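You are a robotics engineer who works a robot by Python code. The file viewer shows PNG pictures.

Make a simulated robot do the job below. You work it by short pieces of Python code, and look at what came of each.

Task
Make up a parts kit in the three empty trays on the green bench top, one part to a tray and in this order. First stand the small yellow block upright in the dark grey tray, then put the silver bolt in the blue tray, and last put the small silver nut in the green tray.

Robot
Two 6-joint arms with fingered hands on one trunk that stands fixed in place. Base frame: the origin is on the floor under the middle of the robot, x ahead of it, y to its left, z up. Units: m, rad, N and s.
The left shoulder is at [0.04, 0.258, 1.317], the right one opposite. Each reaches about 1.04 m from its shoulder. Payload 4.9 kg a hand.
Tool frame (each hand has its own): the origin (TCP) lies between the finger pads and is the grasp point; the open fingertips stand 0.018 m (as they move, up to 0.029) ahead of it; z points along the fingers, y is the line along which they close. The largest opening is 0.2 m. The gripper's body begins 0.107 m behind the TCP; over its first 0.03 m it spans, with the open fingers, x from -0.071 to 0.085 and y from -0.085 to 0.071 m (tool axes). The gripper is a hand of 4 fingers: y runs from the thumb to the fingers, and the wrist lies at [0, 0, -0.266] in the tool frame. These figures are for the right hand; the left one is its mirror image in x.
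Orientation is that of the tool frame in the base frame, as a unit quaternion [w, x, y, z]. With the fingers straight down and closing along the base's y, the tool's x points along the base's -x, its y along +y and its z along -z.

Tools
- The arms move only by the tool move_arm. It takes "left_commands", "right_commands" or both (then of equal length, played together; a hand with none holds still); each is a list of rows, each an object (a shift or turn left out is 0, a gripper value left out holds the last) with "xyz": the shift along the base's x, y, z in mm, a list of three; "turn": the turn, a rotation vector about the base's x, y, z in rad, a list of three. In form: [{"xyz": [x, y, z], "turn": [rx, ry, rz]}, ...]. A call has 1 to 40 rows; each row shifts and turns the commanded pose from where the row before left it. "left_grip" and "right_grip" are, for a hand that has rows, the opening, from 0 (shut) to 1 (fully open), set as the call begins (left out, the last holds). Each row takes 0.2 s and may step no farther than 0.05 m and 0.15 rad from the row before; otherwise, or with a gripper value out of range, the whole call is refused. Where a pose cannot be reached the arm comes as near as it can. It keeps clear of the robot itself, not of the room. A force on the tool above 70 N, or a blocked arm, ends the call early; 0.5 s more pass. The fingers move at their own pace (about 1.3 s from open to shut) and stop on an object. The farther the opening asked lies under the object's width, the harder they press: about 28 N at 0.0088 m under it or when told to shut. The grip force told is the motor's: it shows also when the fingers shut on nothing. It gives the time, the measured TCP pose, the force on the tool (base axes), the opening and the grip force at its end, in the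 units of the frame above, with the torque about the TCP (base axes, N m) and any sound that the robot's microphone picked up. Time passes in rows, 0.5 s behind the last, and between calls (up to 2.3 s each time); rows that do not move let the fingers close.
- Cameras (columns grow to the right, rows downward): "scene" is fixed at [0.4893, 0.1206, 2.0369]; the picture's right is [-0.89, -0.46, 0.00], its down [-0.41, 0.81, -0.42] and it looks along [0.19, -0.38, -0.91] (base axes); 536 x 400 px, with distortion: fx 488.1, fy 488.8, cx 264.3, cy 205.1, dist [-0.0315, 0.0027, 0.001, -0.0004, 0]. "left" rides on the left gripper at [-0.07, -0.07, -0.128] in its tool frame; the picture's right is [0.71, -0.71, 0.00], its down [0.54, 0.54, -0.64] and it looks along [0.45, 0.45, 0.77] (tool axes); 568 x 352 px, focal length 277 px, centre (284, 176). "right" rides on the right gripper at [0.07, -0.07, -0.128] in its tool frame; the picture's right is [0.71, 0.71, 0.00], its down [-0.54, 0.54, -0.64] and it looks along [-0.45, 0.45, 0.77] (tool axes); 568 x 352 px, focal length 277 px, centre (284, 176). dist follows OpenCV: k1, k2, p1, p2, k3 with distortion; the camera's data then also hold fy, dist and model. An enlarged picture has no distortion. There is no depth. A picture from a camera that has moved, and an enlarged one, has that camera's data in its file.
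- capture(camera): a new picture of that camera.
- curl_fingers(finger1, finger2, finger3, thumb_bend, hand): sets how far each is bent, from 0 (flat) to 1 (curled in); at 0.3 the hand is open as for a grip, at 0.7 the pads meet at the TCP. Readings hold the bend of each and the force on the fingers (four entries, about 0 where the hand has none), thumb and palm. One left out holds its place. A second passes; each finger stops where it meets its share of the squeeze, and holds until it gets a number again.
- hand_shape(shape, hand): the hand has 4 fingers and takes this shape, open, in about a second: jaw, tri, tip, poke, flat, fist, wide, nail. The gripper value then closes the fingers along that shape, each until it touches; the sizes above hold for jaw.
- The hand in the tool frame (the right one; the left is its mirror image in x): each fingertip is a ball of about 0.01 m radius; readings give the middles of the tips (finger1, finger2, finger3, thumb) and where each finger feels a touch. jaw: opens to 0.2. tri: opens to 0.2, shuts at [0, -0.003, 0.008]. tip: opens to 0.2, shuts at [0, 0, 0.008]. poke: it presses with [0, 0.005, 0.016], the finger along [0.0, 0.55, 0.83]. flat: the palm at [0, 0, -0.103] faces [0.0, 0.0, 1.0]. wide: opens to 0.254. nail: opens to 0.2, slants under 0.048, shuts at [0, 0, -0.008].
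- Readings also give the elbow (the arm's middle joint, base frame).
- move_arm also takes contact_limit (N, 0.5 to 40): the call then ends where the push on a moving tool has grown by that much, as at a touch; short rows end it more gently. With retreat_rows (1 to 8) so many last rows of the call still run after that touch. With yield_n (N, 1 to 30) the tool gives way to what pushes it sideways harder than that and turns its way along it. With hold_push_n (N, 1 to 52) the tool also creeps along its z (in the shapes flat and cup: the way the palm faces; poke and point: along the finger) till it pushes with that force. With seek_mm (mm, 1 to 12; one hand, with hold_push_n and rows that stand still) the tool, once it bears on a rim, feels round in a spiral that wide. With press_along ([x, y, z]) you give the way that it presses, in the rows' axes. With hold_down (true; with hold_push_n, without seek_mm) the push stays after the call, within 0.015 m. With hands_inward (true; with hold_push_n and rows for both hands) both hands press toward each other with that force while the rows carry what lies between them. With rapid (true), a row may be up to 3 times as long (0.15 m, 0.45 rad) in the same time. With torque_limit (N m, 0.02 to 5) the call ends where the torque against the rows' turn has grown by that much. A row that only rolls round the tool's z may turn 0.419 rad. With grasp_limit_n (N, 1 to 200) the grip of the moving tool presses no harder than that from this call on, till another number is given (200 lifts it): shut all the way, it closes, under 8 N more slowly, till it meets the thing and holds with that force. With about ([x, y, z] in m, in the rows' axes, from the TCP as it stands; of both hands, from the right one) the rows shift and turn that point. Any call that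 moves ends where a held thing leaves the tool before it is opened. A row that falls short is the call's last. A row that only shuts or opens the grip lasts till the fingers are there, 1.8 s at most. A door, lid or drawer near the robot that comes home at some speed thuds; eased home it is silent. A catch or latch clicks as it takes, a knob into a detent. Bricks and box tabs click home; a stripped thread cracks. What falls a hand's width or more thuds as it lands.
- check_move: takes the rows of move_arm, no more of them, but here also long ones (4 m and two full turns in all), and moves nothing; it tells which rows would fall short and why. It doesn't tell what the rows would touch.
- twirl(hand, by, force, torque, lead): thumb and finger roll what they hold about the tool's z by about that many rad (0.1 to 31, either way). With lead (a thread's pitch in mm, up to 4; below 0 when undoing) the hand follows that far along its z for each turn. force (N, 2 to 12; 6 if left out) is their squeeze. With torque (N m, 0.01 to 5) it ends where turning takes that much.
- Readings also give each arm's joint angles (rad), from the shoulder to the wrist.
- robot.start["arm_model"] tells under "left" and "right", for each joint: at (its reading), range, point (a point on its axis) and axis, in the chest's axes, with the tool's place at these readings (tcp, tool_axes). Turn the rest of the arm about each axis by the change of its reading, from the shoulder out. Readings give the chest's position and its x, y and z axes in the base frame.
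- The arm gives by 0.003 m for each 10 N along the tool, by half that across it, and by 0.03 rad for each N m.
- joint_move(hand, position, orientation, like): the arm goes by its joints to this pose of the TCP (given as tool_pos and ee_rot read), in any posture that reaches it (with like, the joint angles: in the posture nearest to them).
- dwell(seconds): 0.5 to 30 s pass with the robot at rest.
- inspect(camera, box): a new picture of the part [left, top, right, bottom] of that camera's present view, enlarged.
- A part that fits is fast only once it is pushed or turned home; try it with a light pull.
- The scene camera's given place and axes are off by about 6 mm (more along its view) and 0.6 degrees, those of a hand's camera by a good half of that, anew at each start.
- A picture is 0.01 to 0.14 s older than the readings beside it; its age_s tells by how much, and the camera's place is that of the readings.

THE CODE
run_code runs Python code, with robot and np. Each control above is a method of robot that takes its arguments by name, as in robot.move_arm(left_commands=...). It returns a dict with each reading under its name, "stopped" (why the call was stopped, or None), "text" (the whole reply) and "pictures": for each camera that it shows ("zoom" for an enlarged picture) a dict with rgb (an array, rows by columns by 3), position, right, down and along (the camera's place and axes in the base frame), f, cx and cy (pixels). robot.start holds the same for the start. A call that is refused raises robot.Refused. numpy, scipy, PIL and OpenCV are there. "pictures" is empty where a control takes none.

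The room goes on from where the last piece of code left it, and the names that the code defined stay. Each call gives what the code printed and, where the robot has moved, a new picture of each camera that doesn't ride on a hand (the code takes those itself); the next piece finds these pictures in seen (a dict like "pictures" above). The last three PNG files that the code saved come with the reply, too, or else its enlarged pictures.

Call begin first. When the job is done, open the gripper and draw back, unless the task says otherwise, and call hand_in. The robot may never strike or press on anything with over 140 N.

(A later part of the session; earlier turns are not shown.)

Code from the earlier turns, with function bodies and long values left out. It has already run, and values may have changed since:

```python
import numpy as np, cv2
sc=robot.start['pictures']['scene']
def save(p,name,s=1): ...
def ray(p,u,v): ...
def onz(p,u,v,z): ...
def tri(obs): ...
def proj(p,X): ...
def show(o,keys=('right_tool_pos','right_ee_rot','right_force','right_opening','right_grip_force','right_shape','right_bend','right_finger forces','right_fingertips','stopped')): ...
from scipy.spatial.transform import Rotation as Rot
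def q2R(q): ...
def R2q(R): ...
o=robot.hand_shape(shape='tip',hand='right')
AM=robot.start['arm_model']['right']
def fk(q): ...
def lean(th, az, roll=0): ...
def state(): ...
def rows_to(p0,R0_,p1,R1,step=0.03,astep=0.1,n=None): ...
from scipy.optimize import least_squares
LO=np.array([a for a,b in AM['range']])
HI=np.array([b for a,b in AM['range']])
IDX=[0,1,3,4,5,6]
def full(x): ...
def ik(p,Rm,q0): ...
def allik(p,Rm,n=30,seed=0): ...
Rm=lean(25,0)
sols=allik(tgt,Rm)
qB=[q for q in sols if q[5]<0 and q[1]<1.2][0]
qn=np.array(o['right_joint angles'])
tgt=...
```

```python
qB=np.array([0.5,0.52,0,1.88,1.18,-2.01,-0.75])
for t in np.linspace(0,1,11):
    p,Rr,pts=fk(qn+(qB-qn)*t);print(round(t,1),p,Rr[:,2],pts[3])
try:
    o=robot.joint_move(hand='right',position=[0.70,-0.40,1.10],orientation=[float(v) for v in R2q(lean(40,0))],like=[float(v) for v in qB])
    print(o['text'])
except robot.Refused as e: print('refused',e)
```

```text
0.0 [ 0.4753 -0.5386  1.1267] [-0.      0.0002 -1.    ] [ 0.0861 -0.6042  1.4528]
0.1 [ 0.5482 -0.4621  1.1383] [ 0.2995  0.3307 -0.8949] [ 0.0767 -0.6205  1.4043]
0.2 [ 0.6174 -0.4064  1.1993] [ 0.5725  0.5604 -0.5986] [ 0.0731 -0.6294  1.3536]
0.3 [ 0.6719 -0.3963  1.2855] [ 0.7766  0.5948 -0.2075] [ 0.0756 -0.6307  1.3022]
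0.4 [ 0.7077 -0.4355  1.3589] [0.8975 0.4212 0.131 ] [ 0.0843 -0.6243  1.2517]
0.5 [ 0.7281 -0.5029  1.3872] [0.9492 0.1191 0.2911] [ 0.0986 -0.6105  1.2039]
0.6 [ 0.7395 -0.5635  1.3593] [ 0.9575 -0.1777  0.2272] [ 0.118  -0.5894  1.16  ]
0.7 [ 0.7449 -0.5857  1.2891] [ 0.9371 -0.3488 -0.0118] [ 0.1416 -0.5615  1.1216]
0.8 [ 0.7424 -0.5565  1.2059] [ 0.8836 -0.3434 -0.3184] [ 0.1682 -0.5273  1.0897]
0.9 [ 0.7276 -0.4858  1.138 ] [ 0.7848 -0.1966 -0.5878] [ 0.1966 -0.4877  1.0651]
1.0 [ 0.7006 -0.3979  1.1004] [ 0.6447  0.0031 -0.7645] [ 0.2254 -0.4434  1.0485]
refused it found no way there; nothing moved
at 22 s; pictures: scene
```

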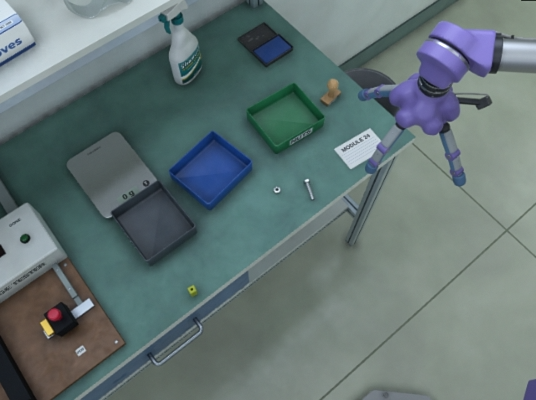

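```python
for z in (1.2,1.3,1.4): print('shelf edge',onz(sc,2,101,z),onz(sc,160,14,z))
def jm(q):
    p,Rr,_=fk(q)
    return robot.joint_move(hand='right',position=[float(v) for v in p],orientation=[float(v) for v in R2q(Rr)],like=[float(v) for v in q])
for t in (0.33,0.68,1.0):
    try:
        o=jm(qn+(qB-qn)*t); print(t,o['right_tool_pos'],o['right_joint angles'],o['stopped'],o['right_force'])
    except robot.Refused as e:
        print(t,'refused',e);break
R1=robot.capture(camera='right')['pictures']['right'];save(R1,'r.png',2)
```

```text
shelf edge [ 1.273  -0.1893  1.2   ] [ 1.1059 -0.5519  1.2   ]
shelf edge [ 1.1793 -0.1523  1.3   ] [ 1.0322 -0.4715  1.3   ]
shelf edge [ 1.0857 -0.1152  1.4   ] [ 0.9585 -0.3912  1.4   ]
0.33 [0.6844, -0.4035, 1.3107] [-0.061, 1.721, 0.0, 1.841, 0.031, 0.384, 0.288] None [0.2, 0.9, 0.8]
0.68 [0.7445, -0.5847, 1.3052] [-0.422, 2.171, 0.0, 1.861, 0.042, -0.99, 1.632] None [0.9, 0.0, 0.3]
1.0 refused it found no way there; nothing moved
at 29 s; pictures: scene, r.png
```

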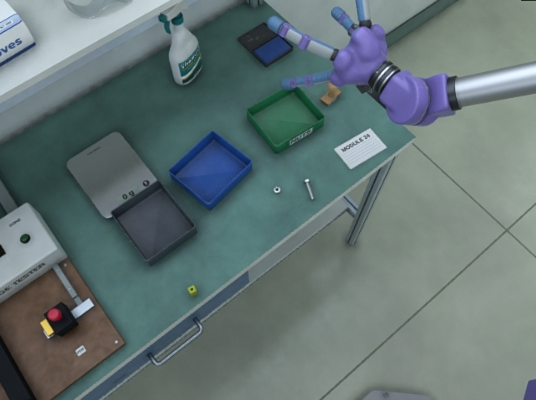

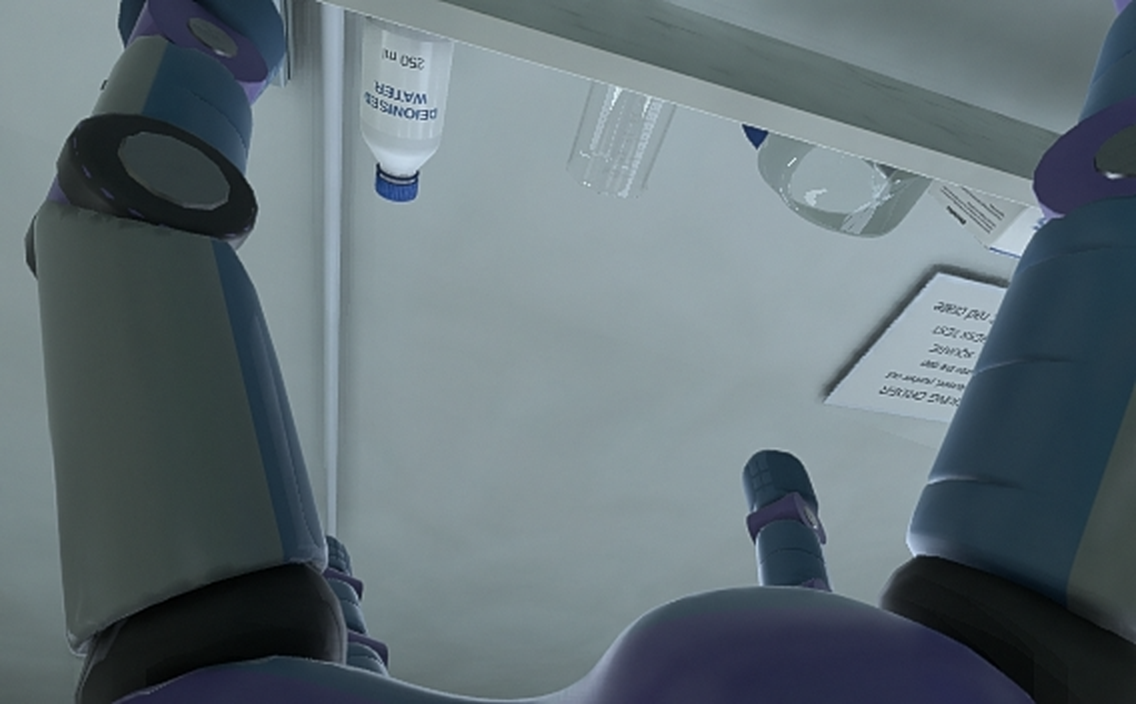

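```python
qn=np.array(o['right_joint angles'])
for qt in ([-0.1,1.35,0,1.9,0.6,-1.4,0.6],[0.0,1.3,0,1.9,0.8,-1.6,0.6],[0.1,1.1,0,1.9,0.9,-1.7,0.3]):
    qt=np.array(qt);print(qt)
    for t in np.linspace(0,1,5):
        p,Rr,pts=fk(qn+(qt-qn)*t);print('  ',round(t,2),p,Rr[:,2],pts[3])
    p,Rr,_=fk(qt)
    for q in allik(p,Rr): print('   sol',q.round(2))
```

```text
[-0.1   1.35  0.    1.9   0.6  -1.4   0.6 ]
   0.0 [ 0.7455 -0.5853  1.3046] [ 0.9434 -0.329   0.0423] [ 0.1576 -0.5659  1.4958]
   0.25 [ 0.7055 -0.6573  1.2855] [ 0.862  -0.5064  0.0225] [ 0.1203 -0.6024  1.4413]
   0.5 [ 0.6664 -0.7053  1.2406] [ 0.7672 -0.6374 -0.0719] [ 0.0912 -0.6244  1.3765]
   0.75 [ 0.6351 -0.7229  1.1777] [ 0.6793 -0.6989 -0.2237] [ 0.0726 -0.6311  1.3054]
   1.0 [ 0.6161 -0.7069  1.1074] [ 0.6134 -0.6779 -0.4052] [ 0.0658 -0.6221  1.2324]
   sol [-0.1   1.35  0.    1.9   0.6  -1.4   0.6 ]
   sol [-0.39  1.79  0.    1.9   0.69 -1.26  0.99]
[ 0.   1.3  0.   1.9  0.8 -1.6  0.6]
   0.0 [ 0.7455 -0.5853  1.3046] [ 0.9434 -0.329   0.0423] [ 0.1576 -0.5659  1.4958]
   0.25 [ 0.6975 -0.6709  1.2967] [ 0.8328 -0.5525  0.0357] [ 0.1159 -0.6042  1.4391]
   0.5 [ 0.6499 -0.7252  1.2515] [ 0.7016 -0.7075 -0.0848] [ 0.0862 -0.6261  1.3699]
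   0.75 [ 0.6145 -0.738   1.1821] [ 0.5879 -0.7569 -0.2854] [ 0.0719 -0.6306  1.2938]
   1.0 [ 0.598 -0.706  1.107] [ 0.5145 -0.6872 -0.5129] [ 0.0742 -0.6175  1.2171]
   sol [ 0.   1.3  0.   1.9  0.8 -1.6  0.6]
   sol [-0.35  1.84  0.    1.9   0.93 -1.32  0.98]
[ 0.1  1.1  0.   1.9  0.9 -1.7  0.3]
   0.0 [ 0.7455 -0.5853  1.3046] [ 0.9434 -0.329   0.0423] [ 0.1576 -0.5659  1.4958]
   0.25 [ 0.6881 -0.685   1.2923] [ 0.8094 -0.5867  0.0266] [ 0.1078 -0.6107  1.4242]
   0.5 [ 0.6358 -0.7365  1.2294] [ 0.6595 -0.7379 -0.1434] [ 0.0776 -0.6304  1.3355]
   0.75 [ 0.607  -0.7257  1.1414] [ 0.5522 -0.731  -0.4008] [ 0.0719 -0.6235  1.2407]
   1.0 [ 0.607  -0.6527  1.0614] [ 0.5095 -0.5615 -0.652 ] [ 0.0909 -0.5905  1.1518]
   sol [-0.48  2.04  0.    1.9  -2.66  1.08 -2.89]
   sol [ 0.1  1.1  0.   1.9  0.9 -1.7  0.3]
   sol [-0.48  2.04  0.    1.9   1.07 -1.08  0.84]
at 29 s; pictures: none, as the robot has not moved
```

```python
print('wall foot',onz(sc,345,68,0),onz(sc,455,3,0))
robot.hand_shape(shape='jaw',hand='right')
Z={'xyz':[0,0,0]}
robot.move_arm(right_commands=[Z],right_grip=0.3)
qt=np.array([0.2,1.3,0,1.9,0.7,-1.6,0.5]);p,Rr,_=fk(qt);print(p,Rr[:,2])
try:
    o=jm(qt); print(o['right_tool_pos'],o['right_joint angles'],o['stopped'],o['right_force'])
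except robot.Refused as e: print('refused',e)
```

```text
wall foot [ 0.9034 -1.6322  0.    ] [ 0.5243 -2.3694  0.    ]
[ 0.6264 -0.7191  1.244 ] [ 0.5979 -0.7363 -0.3169]
[0.6268, -0.7183, 1.245] [-0.157, 1.859, 0.0, 1.897, 0.862, -1.365, 0.922] None [-0.8, -0.1, -0.2]
at 36 s; pictures: scene
```

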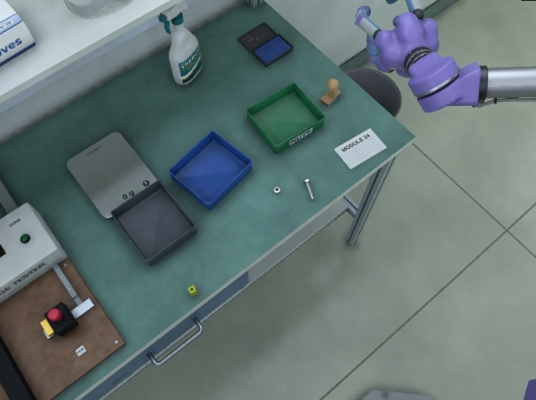

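```python
qn=np.array(o['right_joint angles'])
def dev(qa,qb):
    P=np.array([fk(qa+(qb-qa)*t)[0] for t in np.linspace(0,1,13)])
    a,b=P[0],P[-1];d=(b-a);L=np.linalg.norm(d);d/=L
    s=np.clip((P-a)@d,0,L);dv=np.linalg.norm(P-a-s[:,None]*d,axis=1).max()
    return dv,min(a[2],b[2])-P[:,2].min(),P
for qt in (qB,[0.6,0.5,0,1.9,0.9,-1.6,0.3],[0.7,0.5,0,1.9,0.9,-1.8,0.0],[0.6,0.55,0,1.9,0.9,-1.9,-0.3]):
    qt=np.array(qt);a,b,P=dev(qn,qt);print(qt,a,b,P[-1],fk(qt)[1][:,2],P[:,0].max())
```

```text
[ 0.5   0.52  0.    1.88  1.18 -2.01 -0.75] 0.10025282891080249 0.018944751147852212 [ 0.7006 -0.3979  1.1004] [ 0.6447  0.0031 -0.7645] 0.7006268561025784
[ 0.6  0.5  0.   1.9  0.9 -1.6  0.3] 0.07499451620602074 0.07205411919375848 [ 0.7644 -0.3941  1.2405] [ 0.9031 -0.0152 -0.4292] 0.7643661811774467
[ 0.7  0.5  0.   1.9  0.9 -1.8  0. ] 0.05677630149110213 0.046361536888694044 [ 0.7523 -0.4231  1.2813] [ 0.881  -0.1245 -0.4565] 0.7523321958554605
[ 0.6   0.55  0.    1.9   0.9  -1.9  -0.3 ] 0.06365453325918707 0.03779974009333875 [ 0.7282 -0.4628  1.2061] [ 0.7815 -0.2291 -0.5804] 0.7281607606691382
at 36 s; pictures: none, as the robot has not moved
```

```python
try:
    o=jm(qB); print(o['text'])
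except robot.Refused as e: print('refused',e)
```

```text
refused it found no way there; nothing moved
at 36 s; pictures: scene
```

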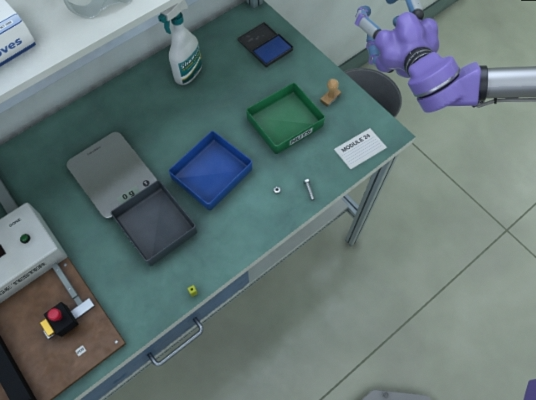

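```python
o=state();p0=np.array(o['right_tool_pos']);Rc=q2R(o['right_ee_rot'])
def chk(tgt,Rm,n=10):
    c=robot.check_move(right_commands=rows_to(p0,Rc,tgt,Rm,n=n));return c
for tgt,th,az in [((0.70,-0.40,1.10),40,0),((0.74,-0.3,1.05),33,10),((0.8,-0.4,1.05),35,0),((0.92,-0.19,0.893),33,4),((0.92,-0.19,0.95),33,4),((0.786,-0.077,0.89),30,56),((0.645,-0.455,0.87),0,-48),((0.726,-0.417,0.87),0,0),((0.88,-0.38,0.88),27,-8),((0.79,-0.62,0.88),22,-25)]:
    print(tgt,th,az,chk(tgt,lean(th,az))['text'].split('\n')[0])
print(chk((0.8,-0.4,1.05),lean(35,0)))
```

```text
Traceback (most recent call last):
  File "code16", line 2, in <module>
    o=state();p0=np.array(o['right_tool_pos']);Rc=q2R(o['right_ee_rot'])
                          ~^^^^^^^^^^^^^^^^^^
KeyError: 'right_tool_pos'
at 36 s; pictures: none, as the robot has not moved
```

```python
def state(): return robot.dwell(seconds=0.5)
o=state();p0=np.array(o['right_tool_pos']);Rc=q2R(o['right_ee_rot'])
def chk(tgt,Rm,n=10):
    c=robot.check_move(right_commands=rows_to(p0,Rc,tgt,Rm,n=n));return c
for tgt,th,az in [((0.70,-0.40,1.10),40,0),((0.74,-0.3,1.05),33,10),((0.8,-0.4,1.05),35,0),((0.92,-0.19,0.893),33,4),((0.92,-0.19,0.95),33,4),((0.786,-0.077,0.89),30,56),((0.645,-0.455,0.87),0,-48),((0.726,-0.417,0.87),0,0),((0.88,-0.38,0.88),27,-8),((0.79,-0.62,0.88),22,-25)]:
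    print(tgt,th,az,chk(tgt,lean(th,az))['text'].split('\n')[0])
print(chk((0.8,-0.4,1.05),lean(35,0)))
```

```text
(0.7, -0.4, 1.1) 40 0 right hand would fall short: row 10 (row 10: joint 2 at its end (1 is at the shoulder); short by 0.02 m and 0.07 rad; another posture of the arm reaches the last pose)
(0.74, -0.3, 1.05) 33 10 right hand would fall short: row 7, 8, 9, 10 (row 7: joint 2 at its end (1 is at the shoulder); short by 0.02 m and 0.052 rad; another posture of the arm reaches the last pose)
(0.8, -0.4, 1.05) 35 0 right hand would fall short: row 7, 8, 9, 10 (row 7: joint 2 at its end (1 is at the shoulder); short by 0.009 m and 0.017 rad; another posture of the arm reaches the last pose)
(0.92, -0.19, 0.893) 33 4 right hand would fall short: row 4, 5, 6, 7, 8, 9, 10 (row 4: joint 2 at its end (1 is at the shoulder); short by 0.054 m and 0.105 rad; another posture of the arm reaches the last pose)
(0.92, -0.19, 0.95) 33 4 right hand would fall short: row 4, 5, 6, 7, 8, 9, 10 (row 4: joint 2 at its end (1 is at the shoulder); short by 0.05 m and 0.105 rad; another posture of the arm reaches the last pose)
(0.786, -0.077, 0.89) 30 56 right hand would fall short: row 6, 7, 8, 9, 10 (row 6: joint 2 at its end (1 is at the shoulder); short by 0.077 m and 0.209 rad; another posture of the arm reaches the last pose)
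(0.645, -0.455, 0.87) 0 -48 right hand would fall short: row 8, 9, 10 (row 8: joint 2 at its end (1 is at the shoulder); short by 0.035 m and 0.105 rad; another posture of the arm reaches the last pose)
(0.726, -0.417, 0.87) 0 0 right hand would fall short: row 7, 8, 9, 10 (row 7: joint 2 at its end (1 is at the shoulder); short by 0.033 m and 0.122 rad; another posture of the arm reaches the last pose)
(0.88, -0.38, 0.88) 27 -8 right hand would fall short: row 5, 6, 7, 8, 9, 10 (row 5: joint 2 at its end (1 is at the shoulder); short by 0.028 m and 0.07 rad; another posture of the arm reaches the last pose)
(0.79, -0.62, 0.88) 22 -25 right hand would fall short: row 9, 10 (row 9: joint 1, 2 at its end (1 is at the shoulder); short by 0.042 m and 0.122 rad; another posture of the arm reaches the last pose)
{'stopped': None, 'text': 'right hand would fall short: row 7, 8, 9, 10 (row 7: joint 2 at its end (1 is at the shoulder); short by 0.009 m and 0.017 rad; another posture of the arm reaches the last pose)\nright fingertips at the last pose, as now bent (base frame): [[0.772, -0.4, 1.02], [0.805, -0.36, 1.042], [0.837, -0.4, 1.065], [0.805, -0.44, 1.043]]', 'right hand would fall short': 'row 7, 8, 9, 10 (row 7: joint 2 at its end (1 is at the shoulder); short by 0.009 m and 0.017 rad; another posture of the arm reaches the last pose)', 'right fingertips at the last pose, as now bent (base frame)': [[0.772, -0.4, 1.02], [0.805, -0.36, 1.042], [0.837, -0.4, 1.065], [0.805, -0.44, 1.043]], 'pictures': {}}
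at 37 s; pictures: scene
```

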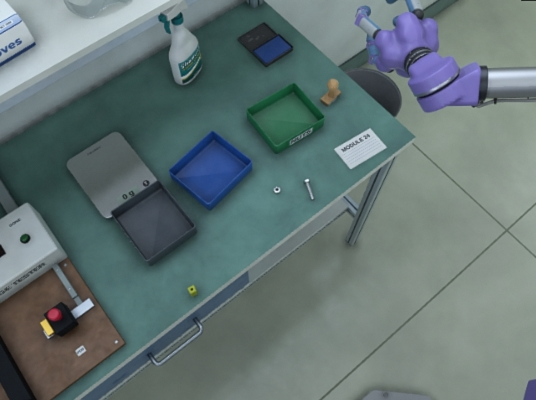

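```python
done=False
for qt in ([0.7,0.5,0,1.9,0.9,-1.8,0.0],[0.6,0.55,0,1.9,0.9,-1.9,-0.3],[0.8,0.45,0,1.5,0.9,-1.9,-0.3],[0.7,0.3,0,1.7,0.9,-1.9,-0.3],[0.9,0.3,0,1.3,0.9,-2.0,-0.5]):
    qt=np.array(qt);a,b,P=dev(qn,qt);print(qt,round(a,3),round(b,3),P[-1],fk(qt)[1][:,2],P[:,0].max())
    try:
        o=jm(qt); print(o['right_tool_pos'],o['right_joint angles'],o['stopped']);done=True;break
    except robot.Refused as e: print('refused',e)
```

```text
[ 0.7  0.5  0.   1.9  0.9 -1.8  0. ] 0.057 0.046 [ 0.7523 -0.4231  1.2813] [ 0.881  -0.1245 -0.4565] 0.7523321958554605
refused it found no way there; nothing moved
[ 0.6   0.55  0.    1.9   0.9  -1.9  -0.3 ] 0.064 0.038 [ 0.7282 -0.4628  1.2061] [ 0.7815 -0.2291 -0.5804] 0.7281607606691382
refused it found no way there; nothing moved
[ 0.8   0.45  0.    1.5   0.9  -1.9  -0.3 ] 0.092 0.025 [ 0.7962 -0.4889  1.1575] [ 0.6652 -0.1587 -0.7296] 0.7961576595646477
refused it found no way there; nothing moved
[ 0.7  0.3  0.   1.7  0.9 -1.9 -0.3] 0.106 0.048 [ 0.7859 -0.3647  1.1572] [ 0.739  -0.0076 -0.6736] 0.7858893853517486
refused it found no way there; nothing moved
[ 0.9  0.3  0.   1.3  0.9 -2.  -0.5] 0.135 0.032 [ 0.8215 -0.4213  1.1099] [ 0.5433 -0.0462 -0.8383] 0.8214616061605867
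[0.7746, -0.5057, 1.0876] [-0.763, 2.58, 0.0, 1.482, 2.63, -0.222, -0.89] None
at 42 s; pictures: scene
```

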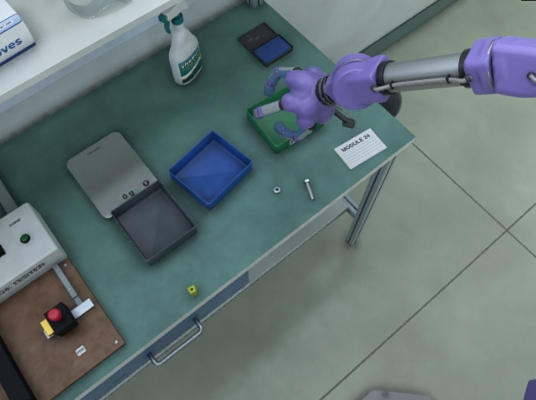

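```python
print(o['text'])
```

```text
time_s: 42.4
left_tool_pos: [0.4432, 0.4055, 1.1271]
left_ee_rot: [0.0, -0.001, 1.0, 0.0]
left_force: [-0.9, -1.1, -0.3]
left_torque: [0.04, 0.0, -0.02]
left_opening: 0.1999
left_grip_force: 0.0
left_shape: jaw
left_bend: [0.3, 0.3, 0.3, 0.3]
left_finger forces: [0.0, 0.1, 0.1, 0.0, 0.1, 0.1]
left_fingertips: [[-0.1098, -0.0008, 0.0085], [-0.0004, 0.1101, 0.0085], [0.1104, 0.0, 0.0075], [-0.0002, -0.1104, 0.0073]]
left_joint angles: [-0.134, 2.288, 0.0, 2.114, -1.354, 1.3, -1.484]
left_elbow: [0.1065, 0.5391, 1.5543]
right_tool_pos: [0.7746, -0.5057, 1.0876]
right_ee_rot: [0.329, 0.298, 0.892, 0.084]
right_force: [-0.3, 0.7, -0.4]
right_torque: [-0.02, -0.02, 0.02]
right_opening: 0.0603
right_grip_force: 0.1
right_shape: jaw
right_bend: [0.58, 0.58, 0.58, 0.58]
right_finger forces: [0.1, 0.1, 0.1, 0.0, 0.1, 0.0]
right_fingertips: [[0.04, 0.0002, 0.0076], [0.0007, 0.0395, 0.0092], [-0.0388, 0.0, 0.0078], [0.0, -0.0397, 0.008]]
right_joint angles: [-0.763, 2.58, 0.0, 1.482, 2.63, -0.222, -0.89]
right_elbow: [0.2824, -0.4572, 1.521]
chest position: [0.0014, 0.0001, 1.317]
chest axes: [[1.0, 0.0, 0.0], [0.0, 1.0, 0.0], [0.0, 0.0, 1.0]]
at 42 s; pictures: none, as the robot has not moved
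```

```python
qn=np.array(o['right_joint angles'])
qt=np.array([-0.05,1.85,0,1.8,0.8,-1.4,0.7]);a,b,P=dev(qn,qt);print(a,b,P)
try:
    o=jm(qt); print(o['right_tool_pos'],o['right_joint angles'],o['stopped'])
except robot.Refused as e: print('refused',e)
```

```text
0.0770695458977254 0.0 [[ 0.7765 -0.5055  1.0878]
 [ 0.7528 -0.5272  1.0948]
 [ 0.7299 -0.5511  1.102 ]
 [ 0.7085 -0.5769  1.11  ]
 [ 0.6896 -0.6041  1.1198]
 [ 0.6736 -0.632   1.132 ]
 [ 0.6608 -0.66    1.1475]
 [ 0.6511 -0.6872  1.1669]
 [ 0.644  -0.7125  1.191 ]
 [ 0.6386 -0.735   1.2201]
 [ 0.6338 -0.7538  1.2543]
 [ 0.6282 -0.768   1.2935]
 [ 0.62   -0.777   1.3369]]
[0.62, -0.7772, 1.3368] [-0.066, 1.869, 0.0, 1.798, 0.803, -1.393, 0.716] None
at 48 s; pictures: scene
```

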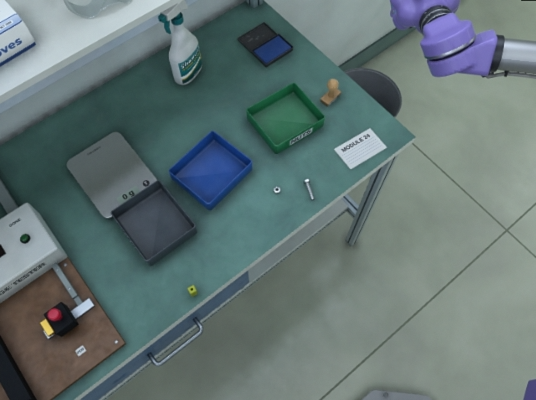

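```python
def path_rows(p0,Rc,poses):
    rows=[]
    for p,Rr in poses:
        rows+=rows_to(p0,Rc,p,Rr,step=0.049,astep=0.148);p0,Rc=p,Rr
    return rows
o=state();p0=np.array(o['right_tool_pos']);Rc=q2R(o['right_ee_rot']);qn=np.array(o['right_joint angles'])
off=p0-fk(qn)[0];print(off)
def cross(e,over,q1=0.15,dq1=0.0,qend=qB,dstep=0.08):
    poses=[]
    qa=np.array([q1,np.pi/2,0,e,0.8,-1.4,0.7])
    p,Rr,_=fk(qa);poses.append((p+off+np.array([0,-over,0]),Rr))
    q=qa.copy()
    for i in range(1,7):
        q=qa.copy();q[1]-=dstep*i;q[0]+=dq1*i
        p,Rr,_=fk(q);poses.append((p+off+np.array([0,-over*max(0,1-i/3),0]),Rr))
    for t in np.linspace(0,1,5)[1:]:
        p,Rr,_=fk(q+(qend-q)*t);poses.append((p,Rr))
    return poses
for e in (1.8,1.5):
  for over in (0,0.004,0.01,0.02):
    for ds in (0.06,0.1):
        poses=cross(e,over,dstep=ds);rows=path_rows(p0,Rc,poses)
        c=robot.check_move(right_commands=rows);print(e,over,ds,len(rows),min(p[2] for p,_ in poses).round(2),c['text'].split('\n')[0])
```

```text
[-0.0013 -0.0009  0.0004]
1.8 0 0.06 21 1.08 every row is in reach
1.8 0 0.1 27 1.04 every row is in reach
1.8 0.004 0.06 21 1.08 every row is in reach
1.8 0.004 0.1 27 1.04 every row is in reach
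1.8 0.01 0.06 21 1.08 every row is in reach
1.8 0.01 0.1 27 1.04 every row is in reach
1.8 0.02 0.06 21 1.08 right hand would fall short: row 3 (row 3: the arm can't take that pose from this posture; short by 0.005 m and 0.052 rad; another posture of the arm reaches the last pose)
1.8 0.02 0.1 27 1.04 right hand would fall short: row 3 (row 3: the arm can't take that pose from this posture; short by 0.005 m and 0.052 rad; another posture of the arm reaches the last pose)
1.5 0 0.06 24 1.03 right hand would fall short: row 3 (row 3: the arm can't take that pose from this posture; short by 0.023 m and 0.052 rad; another posture of the arm reaches the last pose)
1.5 0 0.1 30 0.94 right hand would fall short: row 3 (row 3: the arm can't take that pose from this posture; short by 0.023 m and 0.052 rad; another posture of the arm reaches the last pose)
1.5 0.004 0.06 24 1.03 right hand would fall short: row 3, 23, 24 (row 3: the arm can't take that pose from this posture; short by 0.013 m and 0.035 rad; another posture of the arm reaches the last pose)
1.5 0.004 0.1 30 0.94 right hand would fall short: row 3, 28, 29, 30 (row 3: the arm can't take that pose from this posture; short by 0.013 m and 0.035 rad; another posture of the arm reaches the last pose)
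1.5 0.01 0.06 24 1.03 every row is in reach
1.5 0.01 0.1 30 0.94 every row is in reach
1.5 0.02 0.06 24 1.03 every row is in reach
1.5 0.02 0.1 30 0.94 every row is in reach
at 48 s; pictures: scene
```

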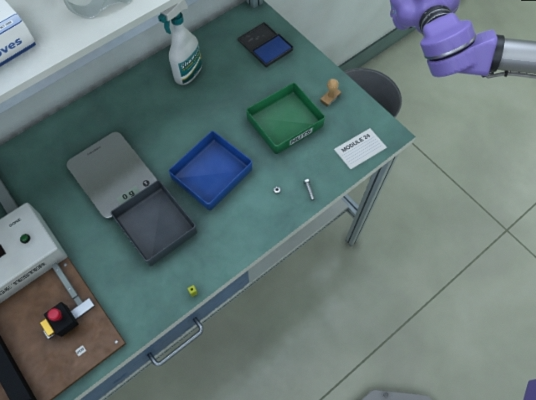

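```python
poses=cross(1.8,0.007,dstep=0.06)[:7]
print([p.round(3) for p,_ in poses])
rows=path_rows(p0,Rc,poses)
o=robot.move_arm(right_commands=rows);print(o['right_tool_pos'],o['right_joint angles'],o['stopped'],o['right_elbow'])
```

```text
[array([ 0.625, -0.778,  1.309]), array([ 0.629, -0.769,  1.278]), array([ 0.634, -0.758,  1.249]), array([ 0.638, -0.746,  1.219]), array([ 0.643, -0.734,  1.191]), array([ 0.647, -0.72 ,  1.163]), array([ 0.651, -0.705,  1.136])]
[0.6233, -0.7777, 1.311] [0.093, 1.651, 0.0, 1.785, 0.812, -1.365, 0.726] None [0.0696, -0.6279, 1.3486]
at 50 s; pictures: scene
```

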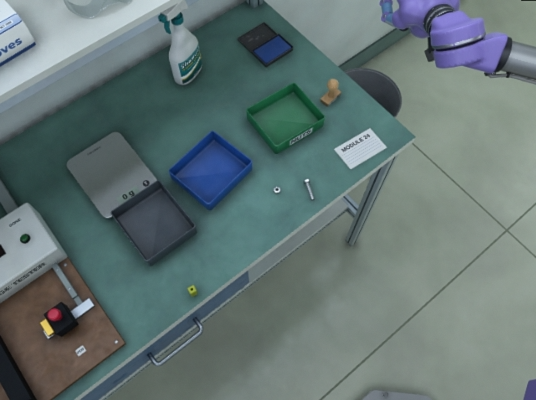

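```python
print(len(rows),rows[:3]);print(o['text'])
```

```text
9 [{'xyz': [1.5393019412380065, -0.45305252780166355, -9.433321898610311], 'turn': [0.09445528654391123, -0.06712977388957676, 0.004873373008707945]}, {'xyz': [1.5393019412380065, -0.45305252780166355, -9.433321898610311], 'turn': [0.09445528654391123, -0.06712977388957676, 0.004873373008707945]}, {'xyz': [1.5393019412380065, -0.45305252780166355, -9.433321898610311], 'turn': [0.09445528654391123, -0.06712977388957676, 0.004873373008707945]}]
time_s: 49.5
left_tool_pos: [0.4432, 0.4055, 1.1272]
left_ee_rot: [0.0, -0.001, 1.0, 0.0]
left_force: [1.0, 0.0, -0.2]
left_torque: [0.03, -0.02, 0.04]
left_opening: 0.1999
left_grip_force: 0.1
left_shape: jaw
left_bend: [0.3, 0.3, 0.3, 0.3]
left_finger forces: [0.1, 0.0, 0.1, 0.0, 0.0, 0.0]
left_fingertips: [[-0.1098, -0.0008, 0.0085], [-0.0004, 0.1101, 0.0085], [0.1104, 0.0, 0.0075], [-0.0002, -0.1104, 0.0073]]
left_joint angles: [-0.133, 2.288, 0.0, 2.114, -1.354, 1.3, -1.484]
left_elbow: [0.1039, 0.5372, 1.554]
right_tool_pos: [0.6233, -0.7777, 1.311]
right_ee_rot: [0.597, 0.526, 0.596, -0.107]
right_force: [-0.6, -0.2, 0.2]
right_torque: [0.02, -0.02, 0.0]
right_opening: 0.0603
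right_grip_force: 0.2
right_shape: jaw
right_bend: [0.58, 0.58, 0.58, 0.58]
right_finger forces: [0.1, 0.0, 0.0, 0.1, 0.1, 0.0]
right_fingertips: [[0.04, 0.0002, 0.0076], [0.0007, 0.0395, 0.0092], [-0.0388, 0.0, 0.0078], [0.0, -0.0397, 0.008]]
right_joint angles: [0.093, 1.651, 0.0, 1.785, 0.812, -1.365, 0.726]
right_elbow: [0.0696, -0.6279, 1.3486]
right hand out of reach, approached as far as the arm can: row 3 (row 3: the arm can't take that pose from this posture; short by 0.003 m and 0.052 rad)
right joints allow a turn about the tool's z of: [2.443, -3.665]
chest position: [0.0014, -0.0, 1.317]
chest axes: [[1.0, 0.0, 0.0], [0.0, 1.0, 0.0001], [0.0, -0.0001, 1.0]]
at 50 s; pictures: none, as the robot has not moved
```

```python
o=state();p0=np.array(o['right_tool_pos']);Rc=q2R(o['right_ee_rot']);qn=np.array(o['right_joint angles'])
off=p0-fk(qn)[0];print(off,qn,Rot.from_matrix(Rc@fk(qn)[1].T).as_rotvec())
dR=Rc@fk(qn)[1].T
def sweep(over,ds=0.075,n=7):
    poses=[]
    for i in range(1,n+1):
        q=qn.copy();q[1]-=ds*i
        p,Rr,_=fk(q);poses.append((p+off+np.array([0,-over*max(0,1-abs(i-1.5)/3),0]),dR@Rr))
    return poses,q
for over in (0,0.002,0.004):
    poses,q=sweep(over)
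    ext=[fk(q+(qB-q)*t)[:2] for t in np.linspace(0,1,5)[1:]]
    print(over,robot.check_move(right_commands=path_rows(p0,Rc,poses+ext))['text'].split('\n')[0],poses[-1][0])
poses,q=sweep(0.002)
o=robot.move_arm(right_commands=path_rows(p0,Rc,poses));print(o['right_tool_pos'],o['right_joint angles'],o['stopped'],o['right_elbow'],[l for l in o['text'].split('\n') if 'reach' in l])
```

```text
[-0.0014 -0.0011  0.0004] [ 0.094  1.649  0.     1.787  0.812 -1.367  0.724] [ 0.0008 -0.0003  0.0007]
0 every row is in reach [ 0.647  -0.6787  1.061 ]
0.002 every row is in reach [ 0.647  -0.6787  1.061 ]
0.004 every row is in reach [ 0.647  -0.6787  1.061 ]
[0.6484, -0.6809, 1.0612] [0.089, 1.133, 0.0, 1.782, 0.81, -1.347, 0.721] None [0.0888, -0.5955, 1.164] []
at 52 s; pictures: scene
```

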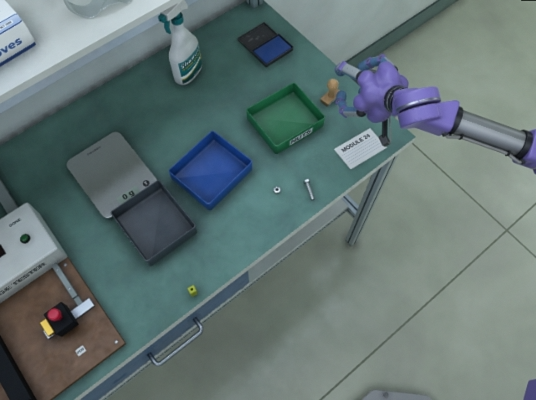

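```python
last=o
def cur():
    return np.array(last['right_tool_pos']),q2R(last['right_ee_rot'])
def brief(o):
    Rr=q2R(o['right_ee_rot'])
    print('pos',o['right_tool_pos'],'z',Rr[:,2].round(3),'y',Rr[:,1].round(3),'F',o['right_force'],'open',o['right_opening'],'gf',o['right_grip_force'],'q',o['right_joint angles'],'stop',o['stopped'],[l for l in o['text'].split('\n') if 'reach' in l or 'sound' in l or 'hear' in l])
def run(rows,**kw):
    global last
    last=robot.move_arm(right_commands=rows,**kw);brief(last);return last
def goto(p,Rr=None,step=0.025,astep=0.08,check=True,**kw):
    p0,Rc=cur()
    if Rr is None: Rr=Rc
    rows=rows_to(p0,Rc,p,Rr,step=step,astep=astep)
    if check:
        t=robot.check_move(right_commands=rows)['text'].split('\n')[0]
        if 'every row' not in t: raise RuntimeError(t)
    return run(rows,**kw)
def cam(): return robot.capture(camera='right')['pictures']['right']
def zoom(box,c='right'): return robot.inspect(camera=c,box=[int(v) for v in box])['pictures']['zoom']
goto((0.70,-0.40,1.08),lean(35,0),right_grip=1.0)
V1=cam();save(V1,'r.png',2)
```

```text
pos [0.7003, -0.3964, 1.0771] z [ 0.572 -0.008 -0.82 ] y [-0.001  1.    -0.011] F [-0.3, 0.2, -0.4] open 0.1991 gf 0.1 q [0.534, 0.461, 0.0, 1.815, 1.189, -2.124, -0.74] stop None []
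at 56 s; pictures: scene, r.png
```

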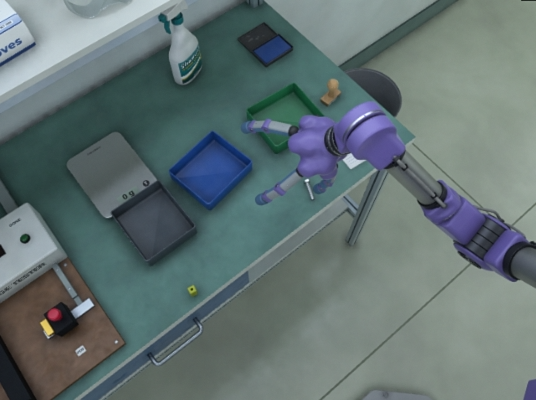

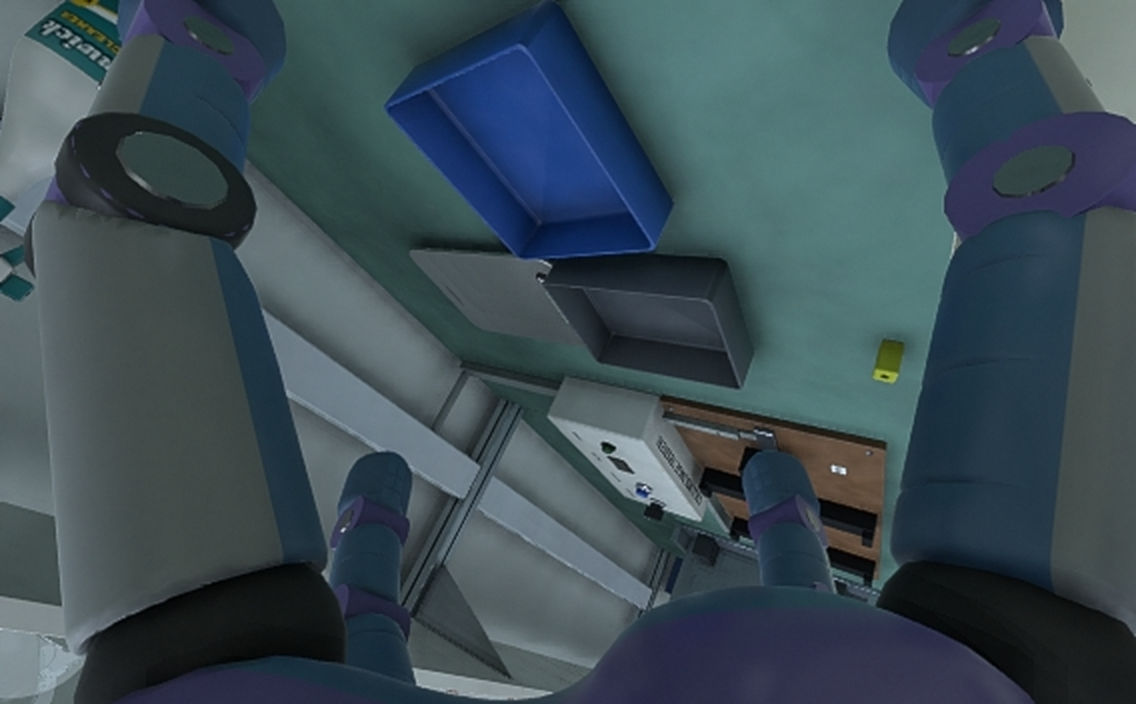

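```python
PTS={'hole':np.array([0.786,-0.0769,0.889]),'nut':np.array([0.7257,-0.4171,0.8688]),
 'c1':np.array([0.6381,-0.6003,0.866]),'c2':np.array([0.5735,-0.5635,0.866]),
 'g0':np.array([1.07,-0.1529,0.903]),'g1':np.array([1.0101,-0.2857,0.903]),'g2':np.array([0.8546,-0.2184,0.903]),'g3':np.array([0.912,-0.0884,0.903])}
VIEWS=[]
def zat(p,X,half,c='right'):
    u,v=proj(p,X);W,H=p['rgb'].shape[1],p['rgb'].shape[0]
    hw,hh=half*W/H,half
    if not(5<u<W-5 and 5<v<H-5) or (np.array(X)-p['position'])@p['along']<0: return None
    l=np.clip(u-hw,0,W-2*hw);t=np.clip(v-hh,0,H-2*hh)
    return zoom([l,t,l+2*hw,t+2*hh],c)
def view(names=('hole','nut'),half=28):
    global last
    last=state()
    p=cam();d={'pic':p,'pose':cur(),'z':{}}
    for n in names:
        z=zat(p,PTS[n],half)
        if z is not None: d['z'][n]=z
    VIEWS.append(d);return d
def mosaic(ims,name,cols=2):
    ims=[i['rgb'] if isinstance(i,dict) else i for i in ims]
    H=max(i.shape[0] for i in ims);W=max(i.shape[1] for i in ims)
    rows=(len(ims)+cols-1)//cols;M=np.zeros((rows*H,cols*W,3),np.uint8)
    for k,i in enumerate(ims): M[k//cols*H:k//cols*H+i.shape[0],k%cols*W:k%cols*W+i.shape[1]]=i
    save(M,name)
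d=view();d['z']['grey']=zoom([255,110,395,197]);d['z']['blue']=zoom([160,0,370,135])
save(d['z']['grey'],'a.png',2);save(d['z']['blue'],'b.png',2)
goto((0.72,-0.20,1.02),lean(20,0))
d2=view();
goto((0.75,-0.13,1.0),lean(30,56))
d3=view()
mosaic([d['pic'],d['z']['hole'],d2['pic'],d2['z']['hole'],d3['pic'],d3['z']['hole']],'c.png')
```

```text
pos [0.7183, -0.2003, 1.0242] z [ 0.339  0.001 -0.941] y [0.004 1.    0.003] F [0.4, -0.7, 0.1] open 0.1991 gf 0.0 q [0.679, -0.141, 0.0, 1.567, 0.799, -2.44, -0.627] stop None []
pos [0.7505, -0.132, 0.9978] z [ 0.284  0.415 -0.864] y [-0.828  0.561 -0.003] F [0.2, -0.4, 0.7] open 0.1991 gf 0.0 q [0.73, -0.033, 0.0, 1.354, 1.164, -2.171, -1.63] stop None []
at 63 s; pictures: scene, a.png, b.png, c.png
```

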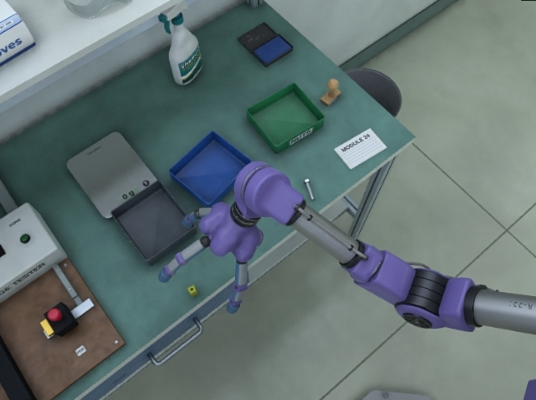

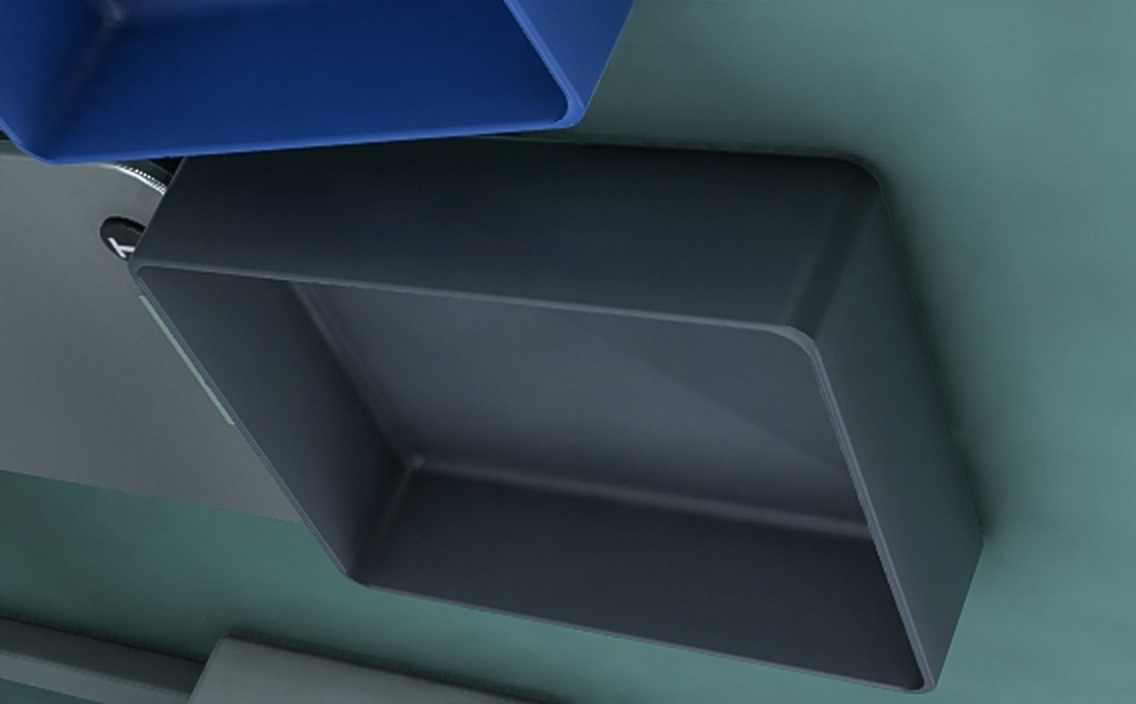

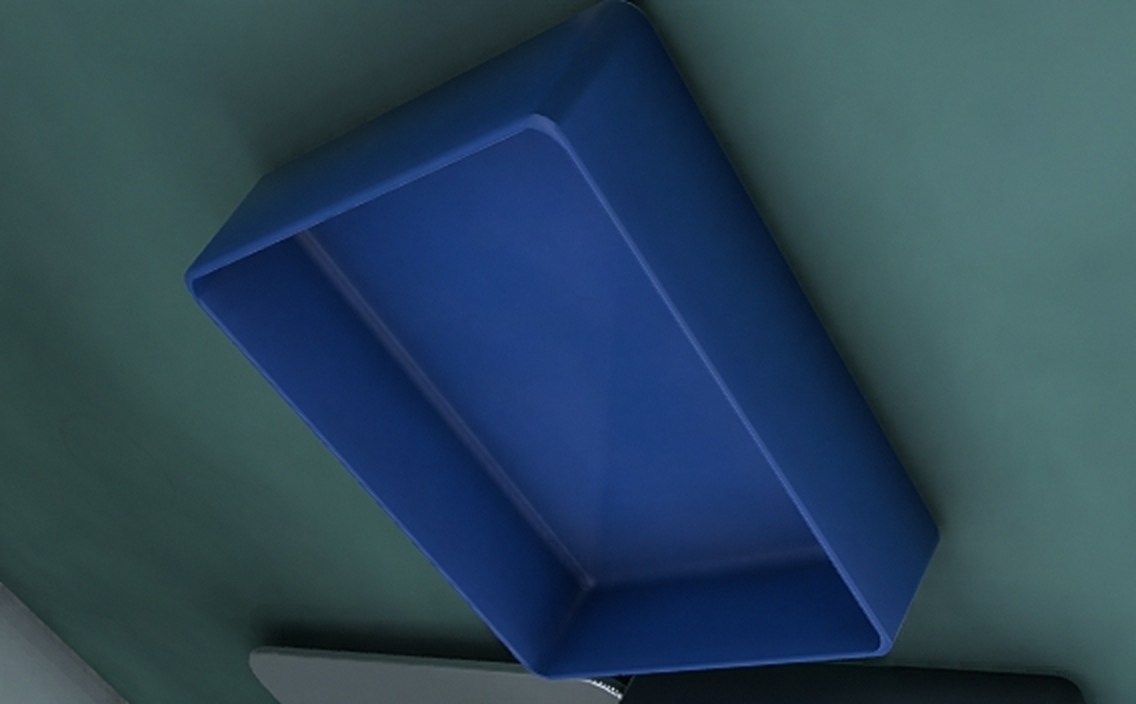

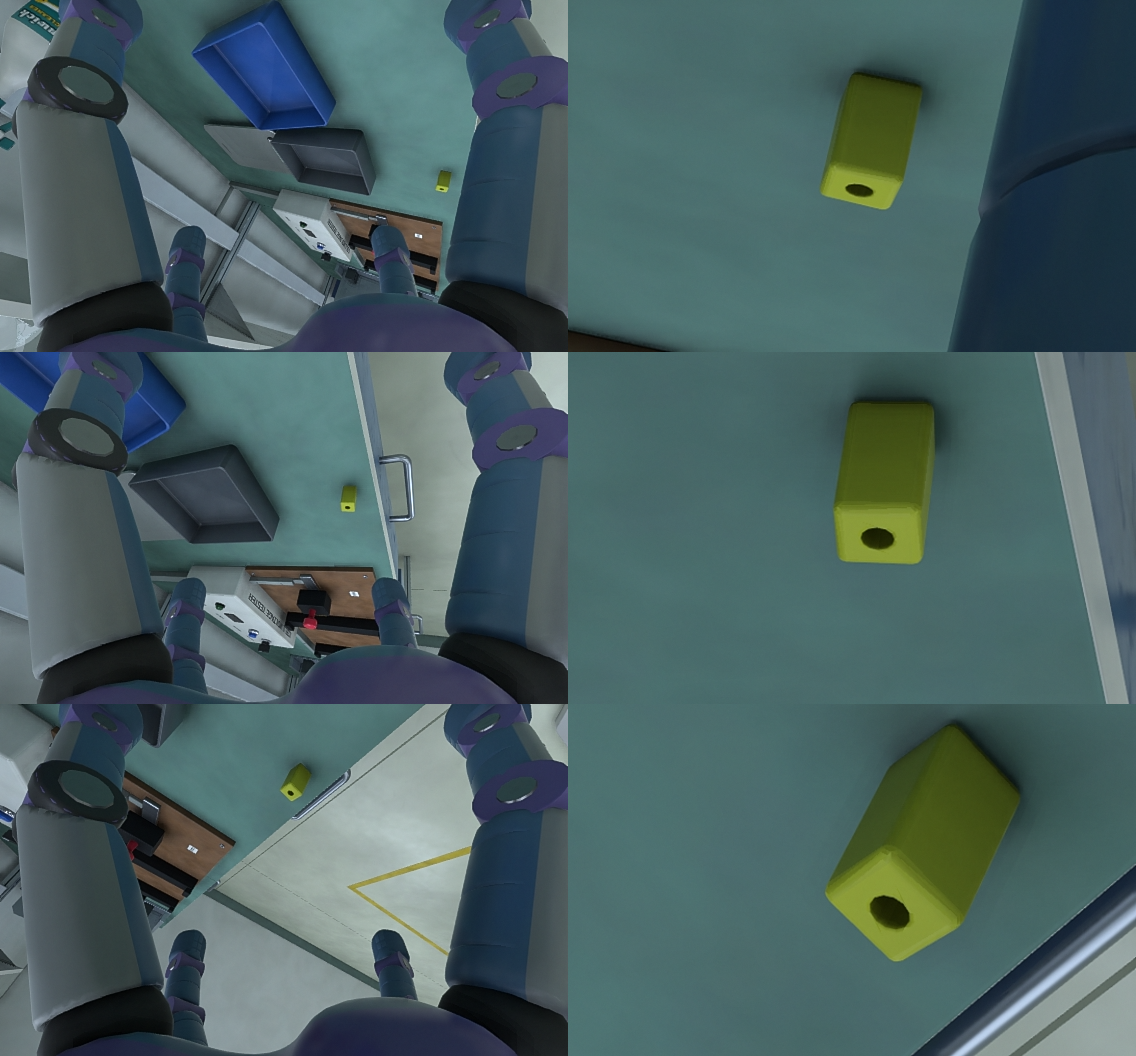

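```python
def hole_px(z):
    im=z['rgb'].astype(float)
    yel=((im[...,0]-im[...,2]>12)&(im[...,1]-im[...,2]>12)).astype(np.uint8)
    n,lab,st,_=cv2.connectedComponentsWithStats(yel);k=1+np.argmax(st[1:,4]);m=(lab==k).astype(np.uint8)
    hull=cv2.convexHull(cv2.findNonZero(m));hm=np.zeros_like(m);cv2.fillConvexPoly(hm,hull,1);hm=cv2.erode(hm,np.ones((7,7),np.uint8))
    g=im[...,1];top=np.percentile(g[hm>0],95)
    best=None
    dark=((g<0.55*top)&(hm>0)).astype(np.uint8)
    n,lab,st,ce=cv2.connectedComponentsWithStats(dark)
    for k in range(1,n):
        if st[k,4]<60: continue
        mk=(lab==k).astype(np.uint8);ring=cv2.dilate(mk,np.ones((9,9),np.uint8))-cv2.dilate(mk,np.ones((3,3),np.uint8))
        s=np.percentile(g[ring>0],20)
        if best is None or s>best[0]: best=(s,ce[k])
    return best[1]
new=[]
for pos,th,az,roll in [((0.77,-0.10,0.99),20,25,-60),((0.77,-0.10,0.99),20,25,-120),((0.77,-0.10,0.99),20,25,-175)]:
    try:
        goto(pos,lean(th,az,roll),astep=0.1);new.append(view(('hole',),half=34))
    except RuntimeError as e: print(e)
mosaic(sum([[d['pic'],d['z']['hole']] for d in new],[]),'c.png')
for d in VIEWS: print(hole_px(d['z']['hole']))
```

```text
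pos [0.7705, -0.0993, 0.9896] z [ 0.308  0.145 -0.94 ] y [-0.949  0.112 -0.293] F [-1.0, 0.8, 0.1] open 0.1991 gf 0.1 q [0.794, -0.229, 0.0, 1.246, 0.679, -2.131, -2.197] stop None []
right hand would fall short: row 10, 11 (row 10: joint 6 at its end (1 is at the shoulder); short by 0.001 m and 0.087 rad; another posture of the arm reaches the last pose)
right hand would fall short: row 10, 11, 12, 13, 14, 15, 16, 17, 18, 19, 20, 21 (row 10: joint 6 at its end (1 is at the shoulder); short by 0.001 m and 0.087 rad; another posture of the arm reaches the last pose)
[291.0518 189.7849]
[309.1753 186.0055]
[321.4723 207.6834]
[318.1676 219.6937]
at 65 s; pictures: scene, c.png
```

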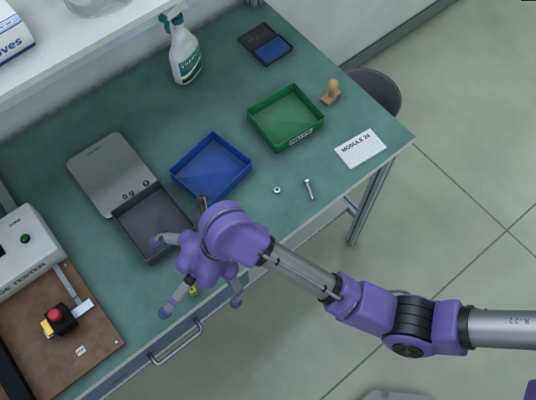

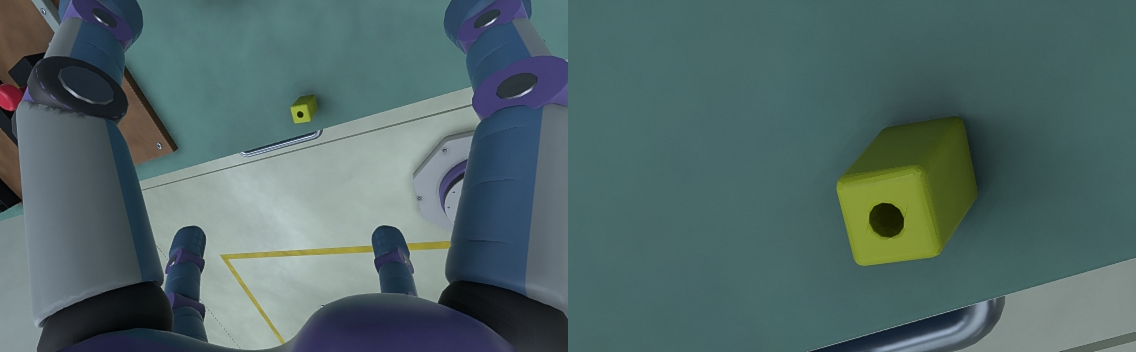

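```python
new=[]
for pos,th,az,roll in [((0.77,-0.10,0.99),20,25,45),((0.77,-0.10,0.99),20,25,110),((0.77,-0.10,0.99),20,25,170),((0.75,-0.14,1.01),22,25,90)]:
    try:
        goto(pos,lean(th,az,roll),astep=0.1);new.append(view(('hole',),half=34))
    except RuntimeError as e: print(e)
mosaic(sum([[d['pic'],d['z'].get('hole',d['pic'])] for d in new],[]),'c.png')
for d in VIEWS:
    if 'hole' in d['z']: print(hole_px(d['z']['hole']))
```

```text
pos [0.7709, -0.0995, 0.9897] z [ 0.306  0.144 -0.941] y [0.304 0.922 0.24 ] F [-0.3, -0.4, -0.2] open 0.1991 gf 0.2 q [0.796, -0.229, 0.0, 1.243, 0.677, -2.131, -0.368] stop None []
pos [0.7694, -0.1002, 0.9902] z [ 0.306  0.142 -0.941] y [0.946 0.064 0.318] F [-0.3, 0.3, 0.6] open 0.1991 gf 0.0 q [0.792, -0.229, 0.0, 1.253, 0.679, -2.138, 0.77] stop None []
pos [0.7697, -0.1001, 0.9901] z [ 0.307  0.142 -0.941] y [ 0.562 -0.825  0.059] F [0.5, -0.2, -0.6] open 0.1991 gf 0.1 q [0.794, -0.229, 0.0, 1.248, 0.677, -2.138, 1.82] stop None []
pos [0.7511, -0.1386, 1.0096] z [ 0.341  0.16  -0.926] y [0.838 0.394 0.377] F [0.4, -0.4, 1.0] open 0.1991 gf 0.1 q [0.73, -0.166, 0.0, 1.419, 0.812, -2.244, 0.457] stop None []
[291.0518 189.7849]
[309.1753 186.0055]
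[321.4723 207.6834]
[318.1676 219.6937]
[306.6219 198.2229]
[292.9525 197.8631]
[288.7032 213.5214]
[293.1053 187.5949]
at 80 s; pictures: scene, c.png
```

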